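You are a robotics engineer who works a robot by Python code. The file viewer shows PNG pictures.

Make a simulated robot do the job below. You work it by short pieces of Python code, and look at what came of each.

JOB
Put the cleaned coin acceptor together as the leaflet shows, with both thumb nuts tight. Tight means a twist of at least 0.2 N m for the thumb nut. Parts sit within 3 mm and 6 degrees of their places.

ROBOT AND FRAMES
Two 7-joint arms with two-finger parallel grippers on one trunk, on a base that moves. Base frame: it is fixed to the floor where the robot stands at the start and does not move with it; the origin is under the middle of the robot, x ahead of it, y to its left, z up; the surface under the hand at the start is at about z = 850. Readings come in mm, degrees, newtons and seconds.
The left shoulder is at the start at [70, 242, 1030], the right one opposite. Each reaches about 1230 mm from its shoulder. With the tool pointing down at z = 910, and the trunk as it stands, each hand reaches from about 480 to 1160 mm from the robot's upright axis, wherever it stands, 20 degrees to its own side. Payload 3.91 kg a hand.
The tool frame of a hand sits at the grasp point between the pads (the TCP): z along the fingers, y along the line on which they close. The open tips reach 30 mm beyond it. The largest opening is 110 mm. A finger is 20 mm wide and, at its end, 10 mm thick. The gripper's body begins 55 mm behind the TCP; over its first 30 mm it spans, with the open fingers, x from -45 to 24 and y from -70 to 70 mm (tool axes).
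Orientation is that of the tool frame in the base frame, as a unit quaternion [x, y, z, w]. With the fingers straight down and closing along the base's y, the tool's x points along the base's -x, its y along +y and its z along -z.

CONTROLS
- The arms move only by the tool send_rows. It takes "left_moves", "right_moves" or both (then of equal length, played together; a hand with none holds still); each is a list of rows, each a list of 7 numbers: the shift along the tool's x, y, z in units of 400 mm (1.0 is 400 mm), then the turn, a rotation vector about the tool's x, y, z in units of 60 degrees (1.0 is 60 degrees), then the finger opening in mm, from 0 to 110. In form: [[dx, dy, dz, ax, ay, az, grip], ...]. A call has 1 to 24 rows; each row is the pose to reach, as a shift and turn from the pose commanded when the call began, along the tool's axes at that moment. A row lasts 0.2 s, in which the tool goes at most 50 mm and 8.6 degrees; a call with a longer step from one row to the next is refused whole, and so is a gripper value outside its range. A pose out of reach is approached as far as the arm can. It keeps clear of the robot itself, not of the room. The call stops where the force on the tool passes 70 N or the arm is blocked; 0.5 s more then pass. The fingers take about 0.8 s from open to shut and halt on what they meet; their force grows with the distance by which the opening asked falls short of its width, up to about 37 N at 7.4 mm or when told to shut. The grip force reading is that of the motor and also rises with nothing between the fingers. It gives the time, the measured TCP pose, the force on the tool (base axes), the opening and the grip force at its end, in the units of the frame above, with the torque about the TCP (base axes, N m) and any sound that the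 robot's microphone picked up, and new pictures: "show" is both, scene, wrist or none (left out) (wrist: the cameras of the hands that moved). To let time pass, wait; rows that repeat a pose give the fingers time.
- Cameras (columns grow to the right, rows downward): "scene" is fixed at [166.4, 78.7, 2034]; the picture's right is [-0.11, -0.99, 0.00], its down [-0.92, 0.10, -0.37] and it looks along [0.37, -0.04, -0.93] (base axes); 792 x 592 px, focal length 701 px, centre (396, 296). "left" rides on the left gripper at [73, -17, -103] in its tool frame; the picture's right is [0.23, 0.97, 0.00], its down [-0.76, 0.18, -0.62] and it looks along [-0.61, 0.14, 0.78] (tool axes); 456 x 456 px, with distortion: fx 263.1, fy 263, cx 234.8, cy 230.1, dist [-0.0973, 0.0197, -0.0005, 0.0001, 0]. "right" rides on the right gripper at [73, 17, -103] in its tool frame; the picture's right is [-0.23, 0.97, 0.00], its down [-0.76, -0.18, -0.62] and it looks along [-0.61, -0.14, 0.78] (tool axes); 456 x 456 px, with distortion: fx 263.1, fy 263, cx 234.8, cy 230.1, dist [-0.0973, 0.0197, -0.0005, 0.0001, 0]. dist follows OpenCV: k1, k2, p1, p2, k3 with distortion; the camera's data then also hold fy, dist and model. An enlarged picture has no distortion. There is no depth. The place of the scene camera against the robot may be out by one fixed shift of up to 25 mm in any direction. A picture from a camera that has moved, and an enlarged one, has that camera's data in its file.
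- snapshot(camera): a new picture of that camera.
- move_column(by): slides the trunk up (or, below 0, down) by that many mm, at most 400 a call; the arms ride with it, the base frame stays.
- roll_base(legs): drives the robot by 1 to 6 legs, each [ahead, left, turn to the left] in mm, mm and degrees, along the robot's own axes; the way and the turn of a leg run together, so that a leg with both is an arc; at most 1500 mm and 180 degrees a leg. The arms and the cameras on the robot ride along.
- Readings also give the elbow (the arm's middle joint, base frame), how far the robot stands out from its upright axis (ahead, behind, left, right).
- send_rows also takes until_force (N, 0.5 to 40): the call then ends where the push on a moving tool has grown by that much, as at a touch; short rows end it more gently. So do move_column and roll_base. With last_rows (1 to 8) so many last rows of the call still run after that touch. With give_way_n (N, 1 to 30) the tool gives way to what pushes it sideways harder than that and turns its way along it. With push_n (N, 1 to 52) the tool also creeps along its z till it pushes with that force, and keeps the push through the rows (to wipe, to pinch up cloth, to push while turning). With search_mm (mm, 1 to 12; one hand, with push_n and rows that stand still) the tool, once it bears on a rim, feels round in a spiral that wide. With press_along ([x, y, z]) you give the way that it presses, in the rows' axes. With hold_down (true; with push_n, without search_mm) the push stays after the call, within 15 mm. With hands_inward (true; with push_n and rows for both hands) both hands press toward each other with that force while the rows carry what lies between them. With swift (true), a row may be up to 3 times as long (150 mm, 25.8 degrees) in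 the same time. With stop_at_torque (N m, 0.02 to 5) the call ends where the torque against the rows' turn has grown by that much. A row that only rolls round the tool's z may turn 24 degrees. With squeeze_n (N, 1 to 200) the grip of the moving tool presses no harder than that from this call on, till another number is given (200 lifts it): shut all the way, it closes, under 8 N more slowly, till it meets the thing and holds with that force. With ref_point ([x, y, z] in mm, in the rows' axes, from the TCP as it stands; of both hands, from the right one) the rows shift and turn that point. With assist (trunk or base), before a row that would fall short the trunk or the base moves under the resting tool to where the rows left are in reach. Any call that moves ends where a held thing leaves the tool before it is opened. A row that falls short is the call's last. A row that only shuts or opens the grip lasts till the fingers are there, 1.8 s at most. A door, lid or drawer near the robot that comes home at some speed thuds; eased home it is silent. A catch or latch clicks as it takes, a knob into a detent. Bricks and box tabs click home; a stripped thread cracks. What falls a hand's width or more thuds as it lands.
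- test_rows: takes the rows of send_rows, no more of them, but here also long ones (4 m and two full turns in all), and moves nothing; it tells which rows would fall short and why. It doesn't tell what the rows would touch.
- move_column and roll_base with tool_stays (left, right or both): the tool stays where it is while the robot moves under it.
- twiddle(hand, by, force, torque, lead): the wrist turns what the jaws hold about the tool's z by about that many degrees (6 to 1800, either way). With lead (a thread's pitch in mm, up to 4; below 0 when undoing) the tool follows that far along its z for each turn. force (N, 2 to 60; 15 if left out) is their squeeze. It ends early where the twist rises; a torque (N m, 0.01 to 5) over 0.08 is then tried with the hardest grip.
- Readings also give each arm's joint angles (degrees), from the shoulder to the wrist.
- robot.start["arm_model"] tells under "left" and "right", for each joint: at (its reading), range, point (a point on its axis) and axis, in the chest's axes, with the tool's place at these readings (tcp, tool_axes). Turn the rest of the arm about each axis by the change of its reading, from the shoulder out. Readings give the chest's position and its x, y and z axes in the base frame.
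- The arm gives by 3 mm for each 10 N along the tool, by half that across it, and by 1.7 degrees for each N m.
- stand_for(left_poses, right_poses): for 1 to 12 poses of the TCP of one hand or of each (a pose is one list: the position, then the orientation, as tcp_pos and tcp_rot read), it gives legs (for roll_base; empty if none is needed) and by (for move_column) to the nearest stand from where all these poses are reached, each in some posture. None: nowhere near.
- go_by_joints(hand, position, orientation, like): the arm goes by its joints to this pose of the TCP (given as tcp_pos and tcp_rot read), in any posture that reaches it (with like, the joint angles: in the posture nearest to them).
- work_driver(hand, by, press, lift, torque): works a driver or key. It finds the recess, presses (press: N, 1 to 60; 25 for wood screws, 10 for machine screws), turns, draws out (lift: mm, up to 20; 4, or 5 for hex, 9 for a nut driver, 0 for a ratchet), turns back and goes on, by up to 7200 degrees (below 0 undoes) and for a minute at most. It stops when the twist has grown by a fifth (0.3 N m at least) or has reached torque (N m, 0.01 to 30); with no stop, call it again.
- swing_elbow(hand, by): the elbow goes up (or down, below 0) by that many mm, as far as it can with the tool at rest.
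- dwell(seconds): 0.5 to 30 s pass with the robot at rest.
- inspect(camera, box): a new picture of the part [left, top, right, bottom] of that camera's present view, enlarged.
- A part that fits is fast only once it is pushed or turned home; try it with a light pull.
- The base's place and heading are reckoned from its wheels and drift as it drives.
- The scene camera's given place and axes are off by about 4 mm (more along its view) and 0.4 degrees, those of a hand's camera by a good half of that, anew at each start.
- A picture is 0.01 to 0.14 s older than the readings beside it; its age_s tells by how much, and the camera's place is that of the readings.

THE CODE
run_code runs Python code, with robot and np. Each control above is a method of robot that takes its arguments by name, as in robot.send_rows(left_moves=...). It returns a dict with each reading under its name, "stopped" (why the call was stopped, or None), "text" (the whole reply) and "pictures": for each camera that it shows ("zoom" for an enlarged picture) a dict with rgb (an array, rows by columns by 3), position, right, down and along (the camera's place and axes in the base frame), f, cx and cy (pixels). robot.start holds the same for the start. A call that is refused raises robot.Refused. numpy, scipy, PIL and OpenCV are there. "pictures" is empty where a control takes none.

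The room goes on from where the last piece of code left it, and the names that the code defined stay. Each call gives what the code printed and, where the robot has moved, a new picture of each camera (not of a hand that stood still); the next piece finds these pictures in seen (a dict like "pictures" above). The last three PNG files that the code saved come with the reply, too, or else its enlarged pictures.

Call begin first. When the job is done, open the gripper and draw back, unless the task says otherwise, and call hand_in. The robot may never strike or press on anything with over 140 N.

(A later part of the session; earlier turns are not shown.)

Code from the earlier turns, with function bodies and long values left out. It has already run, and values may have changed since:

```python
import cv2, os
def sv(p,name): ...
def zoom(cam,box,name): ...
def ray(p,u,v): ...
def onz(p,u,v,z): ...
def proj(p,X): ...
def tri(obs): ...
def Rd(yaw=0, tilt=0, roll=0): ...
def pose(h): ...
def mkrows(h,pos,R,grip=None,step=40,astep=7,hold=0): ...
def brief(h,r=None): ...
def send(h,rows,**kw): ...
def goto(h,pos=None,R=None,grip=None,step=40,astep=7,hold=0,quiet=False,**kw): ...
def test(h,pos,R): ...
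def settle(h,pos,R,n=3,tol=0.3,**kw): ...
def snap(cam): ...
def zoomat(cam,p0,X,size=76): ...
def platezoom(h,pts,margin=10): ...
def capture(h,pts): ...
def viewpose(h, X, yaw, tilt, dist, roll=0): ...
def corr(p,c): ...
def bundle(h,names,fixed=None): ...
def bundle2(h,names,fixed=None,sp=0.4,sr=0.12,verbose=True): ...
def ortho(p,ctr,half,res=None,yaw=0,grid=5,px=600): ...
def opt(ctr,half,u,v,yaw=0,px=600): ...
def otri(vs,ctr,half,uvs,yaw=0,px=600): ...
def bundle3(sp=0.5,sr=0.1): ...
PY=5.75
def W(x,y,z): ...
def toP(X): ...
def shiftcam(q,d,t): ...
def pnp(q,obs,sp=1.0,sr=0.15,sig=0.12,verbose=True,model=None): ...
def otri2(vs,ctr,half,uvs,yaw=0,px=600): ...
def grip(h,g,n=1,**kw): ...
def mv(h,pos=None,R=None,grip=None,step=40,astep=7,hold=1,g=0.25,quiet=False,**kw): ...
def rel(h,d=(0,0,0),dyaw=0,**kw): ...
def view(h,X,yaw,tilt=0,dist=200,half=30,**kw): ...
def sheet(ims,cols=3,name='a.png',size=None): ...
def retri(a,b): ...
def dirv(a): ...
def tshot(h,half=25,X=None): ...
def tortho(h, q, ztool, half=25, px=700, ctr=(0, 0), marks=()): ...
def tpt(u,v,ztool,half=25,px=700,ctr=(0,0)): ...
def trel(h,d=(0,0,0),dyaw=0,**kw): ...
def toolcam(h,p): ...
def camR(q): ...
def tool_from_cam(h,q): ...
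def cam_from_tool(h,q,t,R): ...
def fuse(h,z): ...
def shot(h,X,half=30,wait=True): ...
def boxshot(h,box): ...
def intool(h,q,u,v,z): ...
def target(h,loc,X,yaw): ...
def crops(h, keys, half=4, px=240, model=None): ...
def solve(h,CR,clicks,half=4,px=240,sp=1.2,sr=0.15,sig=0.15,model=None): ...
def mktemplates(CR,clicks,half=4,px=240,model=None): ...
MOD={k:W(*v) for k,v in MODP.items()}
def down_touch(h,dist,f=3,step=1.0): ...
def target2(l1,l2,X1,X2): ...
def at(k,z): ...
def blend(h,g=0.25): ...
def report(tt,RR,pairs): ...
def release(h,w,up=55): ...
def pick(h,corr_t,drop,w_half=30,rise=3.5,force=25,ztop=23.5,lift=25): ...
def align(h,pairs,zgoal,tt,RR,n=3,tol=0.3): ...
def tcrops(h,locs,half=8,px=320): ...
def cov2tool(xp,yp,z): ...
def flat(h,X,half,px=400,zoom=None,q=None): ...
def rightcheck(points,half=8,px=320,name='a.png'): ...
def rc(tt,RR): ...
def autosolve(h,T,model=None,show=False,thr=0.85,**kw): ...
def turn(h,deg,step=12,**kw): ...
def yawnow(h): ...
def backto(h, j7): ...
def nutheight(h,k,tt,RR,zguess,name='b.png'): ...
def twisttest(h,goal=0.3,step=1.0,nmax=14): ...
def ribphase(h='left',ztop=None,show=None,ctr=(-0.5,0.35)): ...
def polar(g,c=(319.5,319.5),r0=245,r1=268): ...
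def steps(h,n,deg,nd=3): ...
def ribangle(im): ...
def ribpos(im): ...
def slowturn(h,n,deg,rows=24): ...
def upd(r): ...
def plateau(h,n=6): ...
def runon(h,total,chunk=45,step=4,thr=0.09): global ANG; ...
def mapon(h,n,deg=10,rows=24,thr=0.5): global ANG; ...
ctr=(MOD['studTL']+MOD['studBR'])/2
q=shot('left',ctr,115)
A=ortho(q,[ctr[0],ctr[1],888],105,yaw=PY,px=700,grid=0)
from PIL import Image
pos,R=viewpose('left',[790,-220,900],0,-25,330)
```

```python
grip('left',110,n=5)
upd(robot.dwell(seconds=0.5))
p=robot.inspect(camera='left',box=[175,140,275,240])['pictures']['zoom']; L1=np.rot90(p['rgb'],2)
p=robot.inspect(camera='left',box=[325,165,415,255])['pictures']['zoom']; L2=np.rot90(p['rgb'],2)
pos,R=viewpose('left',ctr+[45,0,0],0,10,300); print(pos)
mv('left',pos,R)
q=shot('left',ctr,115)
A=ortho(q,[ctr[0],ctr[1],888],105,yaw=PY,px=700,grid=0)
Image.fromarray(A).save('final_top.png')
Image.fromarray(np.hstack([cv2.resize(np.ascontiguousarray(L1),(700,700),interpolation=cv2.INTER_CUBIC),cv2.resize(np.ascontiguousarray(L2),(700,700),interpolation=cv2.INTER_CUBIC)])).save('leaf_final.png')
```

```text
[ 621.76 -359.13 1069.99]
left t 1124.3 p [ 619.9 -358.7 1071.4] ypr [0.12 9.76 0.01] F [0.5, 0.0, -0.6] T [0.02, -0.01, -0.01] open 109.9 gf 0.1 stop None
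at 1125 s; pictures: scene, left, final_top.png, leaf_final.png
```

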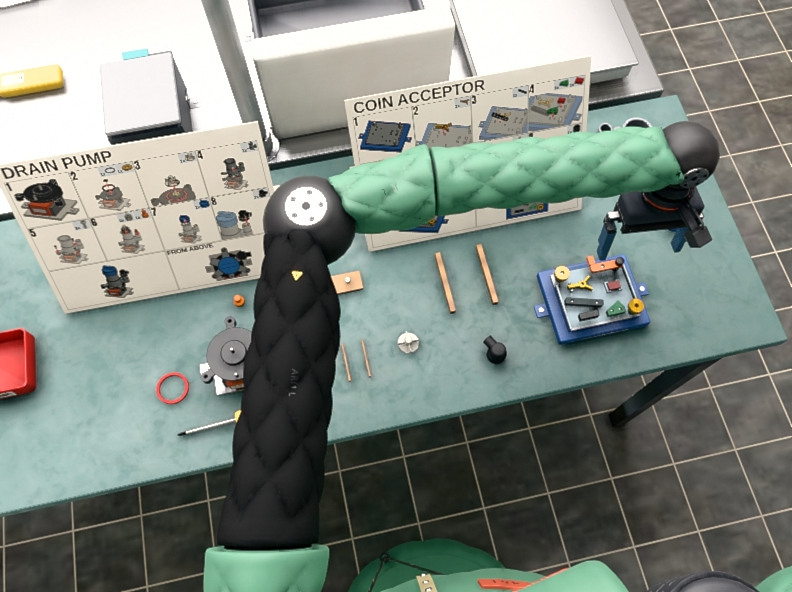

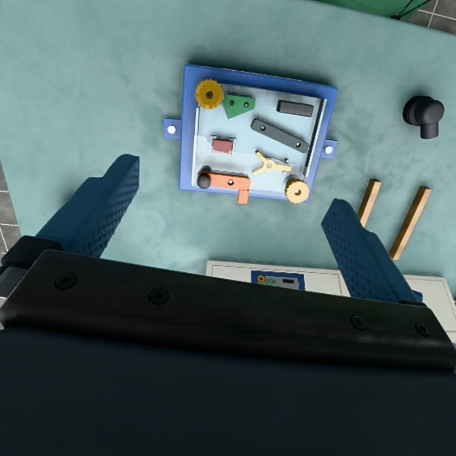

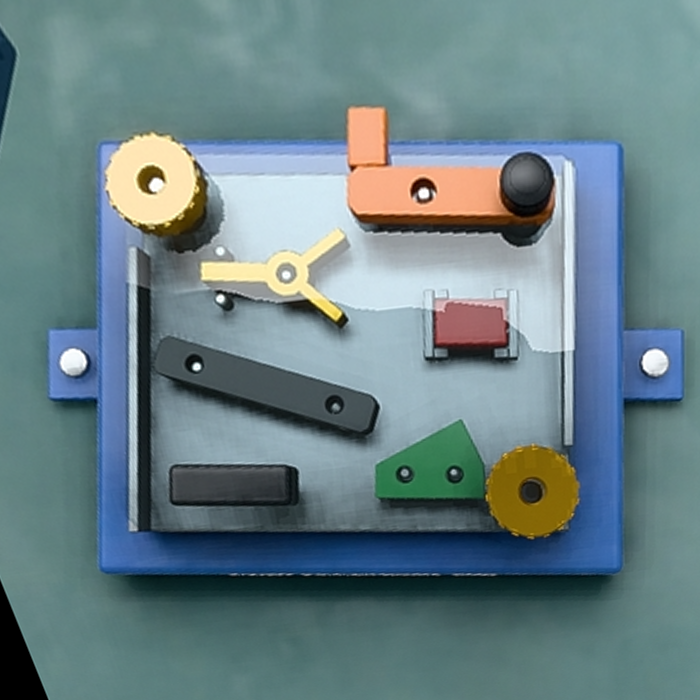

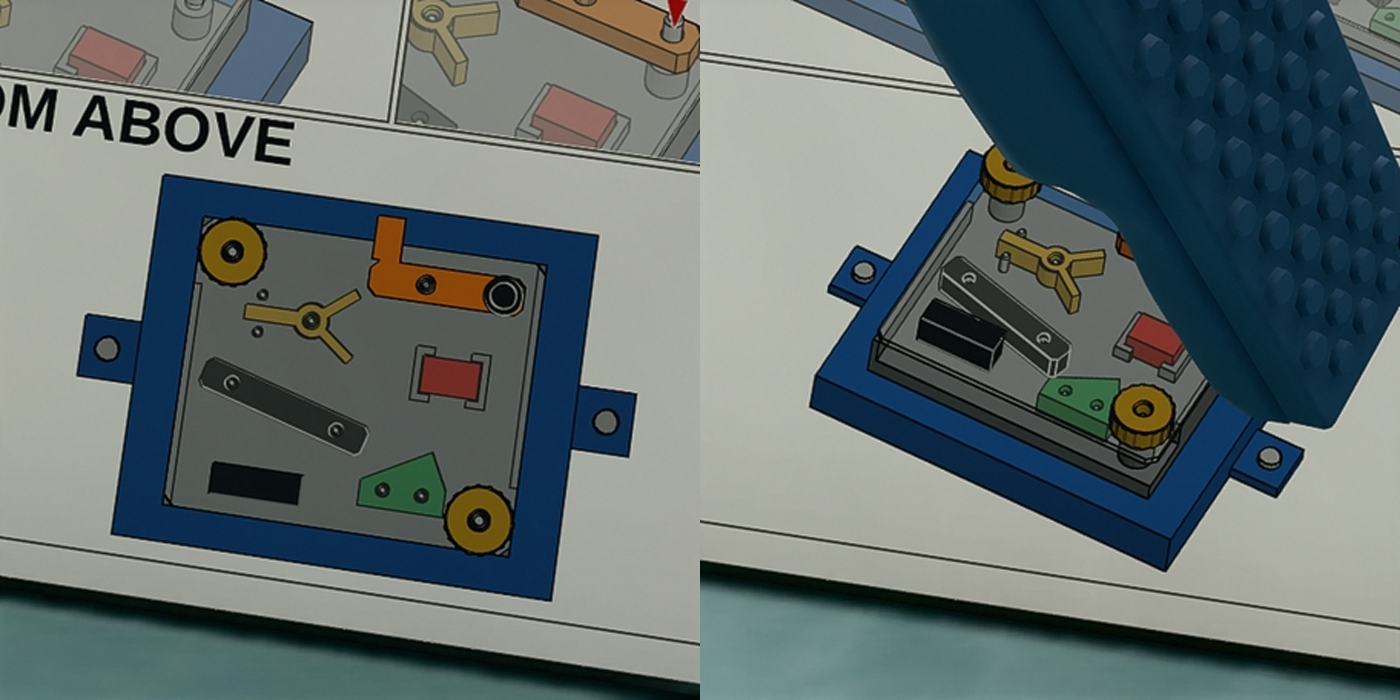

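```python
mv('left',[600,-350,1130],Rd(0,0))
mv('left',[520,420,1130],Rd(0,0))
grip('right',110,n=5); brief('right')
r=robot.snapshot(camera='scene'); now=r['pictures']['scene']['rgb']; st=robot.start['pictures']['scene']['rgb']
Image.fromarray(np.vstack([cv2.resize(st[60:520],None,fx=1.5,fy=1.5),cv2.resize(now[60:520],None,fx=1.5,fy=1.5)])).save('cmp.png')
```

```text
left t 1125.9 p [ 597.8 -348.3 1132.3] ypr [ 0.11 -0.23  0.11] F [-0.8, -0.4, 0.0] T [0.0, -0.03, 0.01] open 109.9 gf 0.2 stop None
left t 1130.6 p [ 518.4  423.2 1126.1] ypr [ 0.11 -0.23  0.11] F [-0.1, 0.5, 0.3] T [0.04, -0.03, 0.02] open 109.9 gf 0.1 stop None
right t 1132.3 p [ 557.8 -619.1 1099.4] ypr [8.03 0.33 0.25] F [-0.5, -0.1, -0.6] T [-0.03, 0.04, 0.02] open 109.9 gf 0.2 stop None
at 1132 s; pictures: scene, right, left, cmp.png
```

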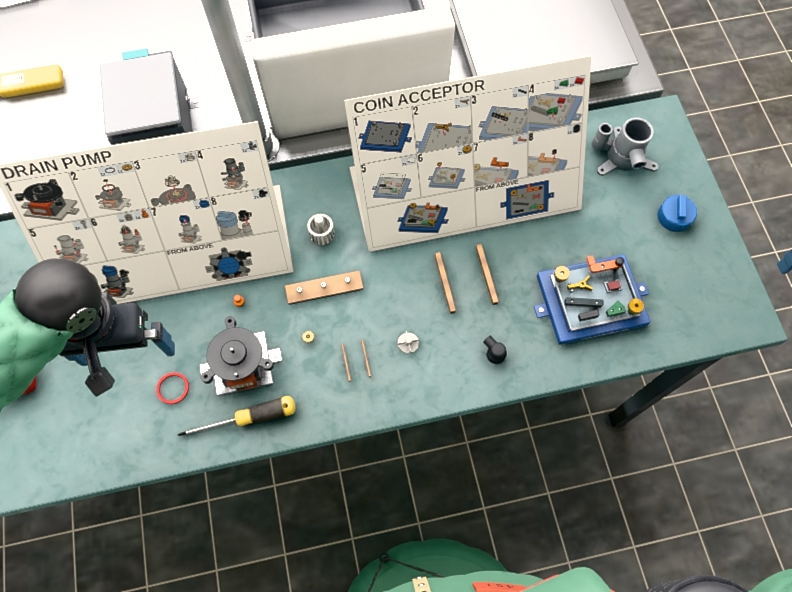

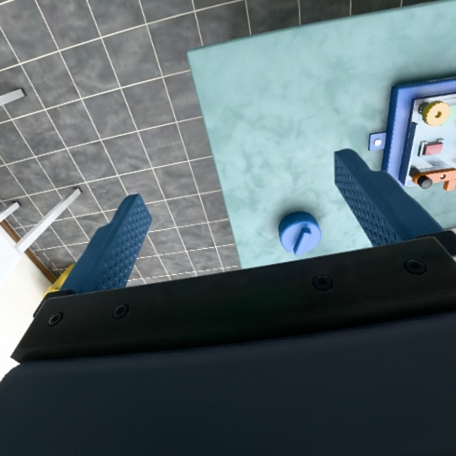

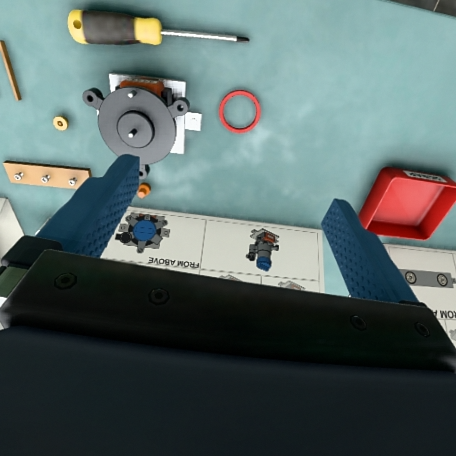

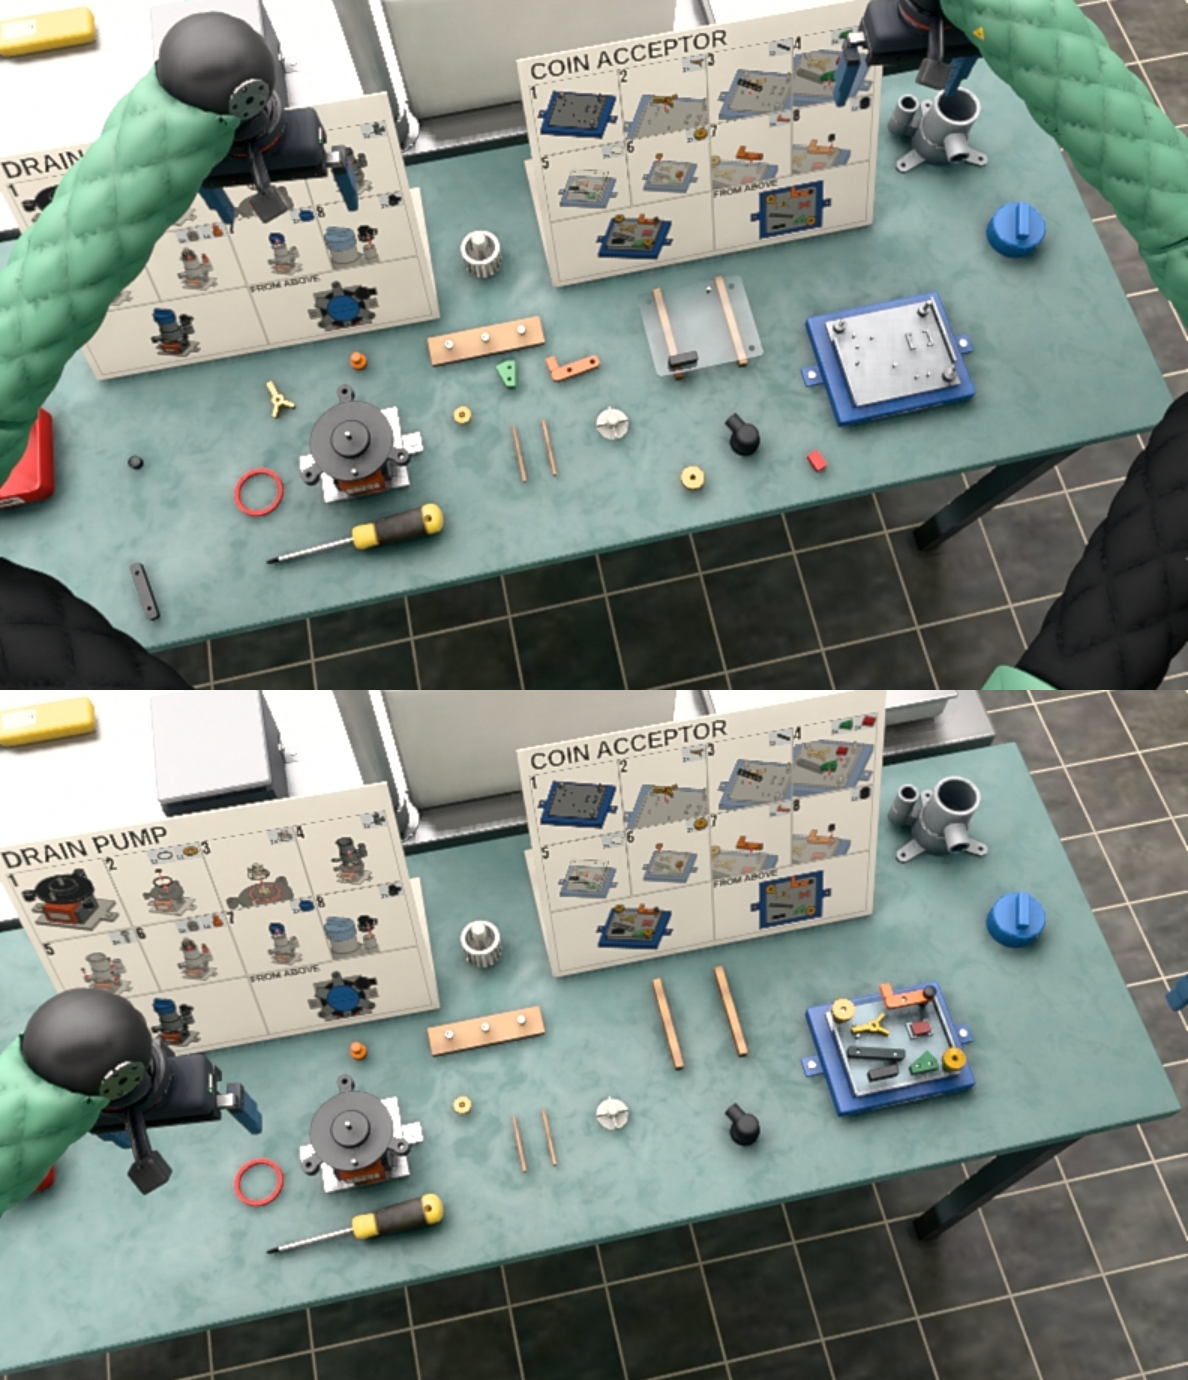

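Request:
hand_in()

```text
Handed in.
```

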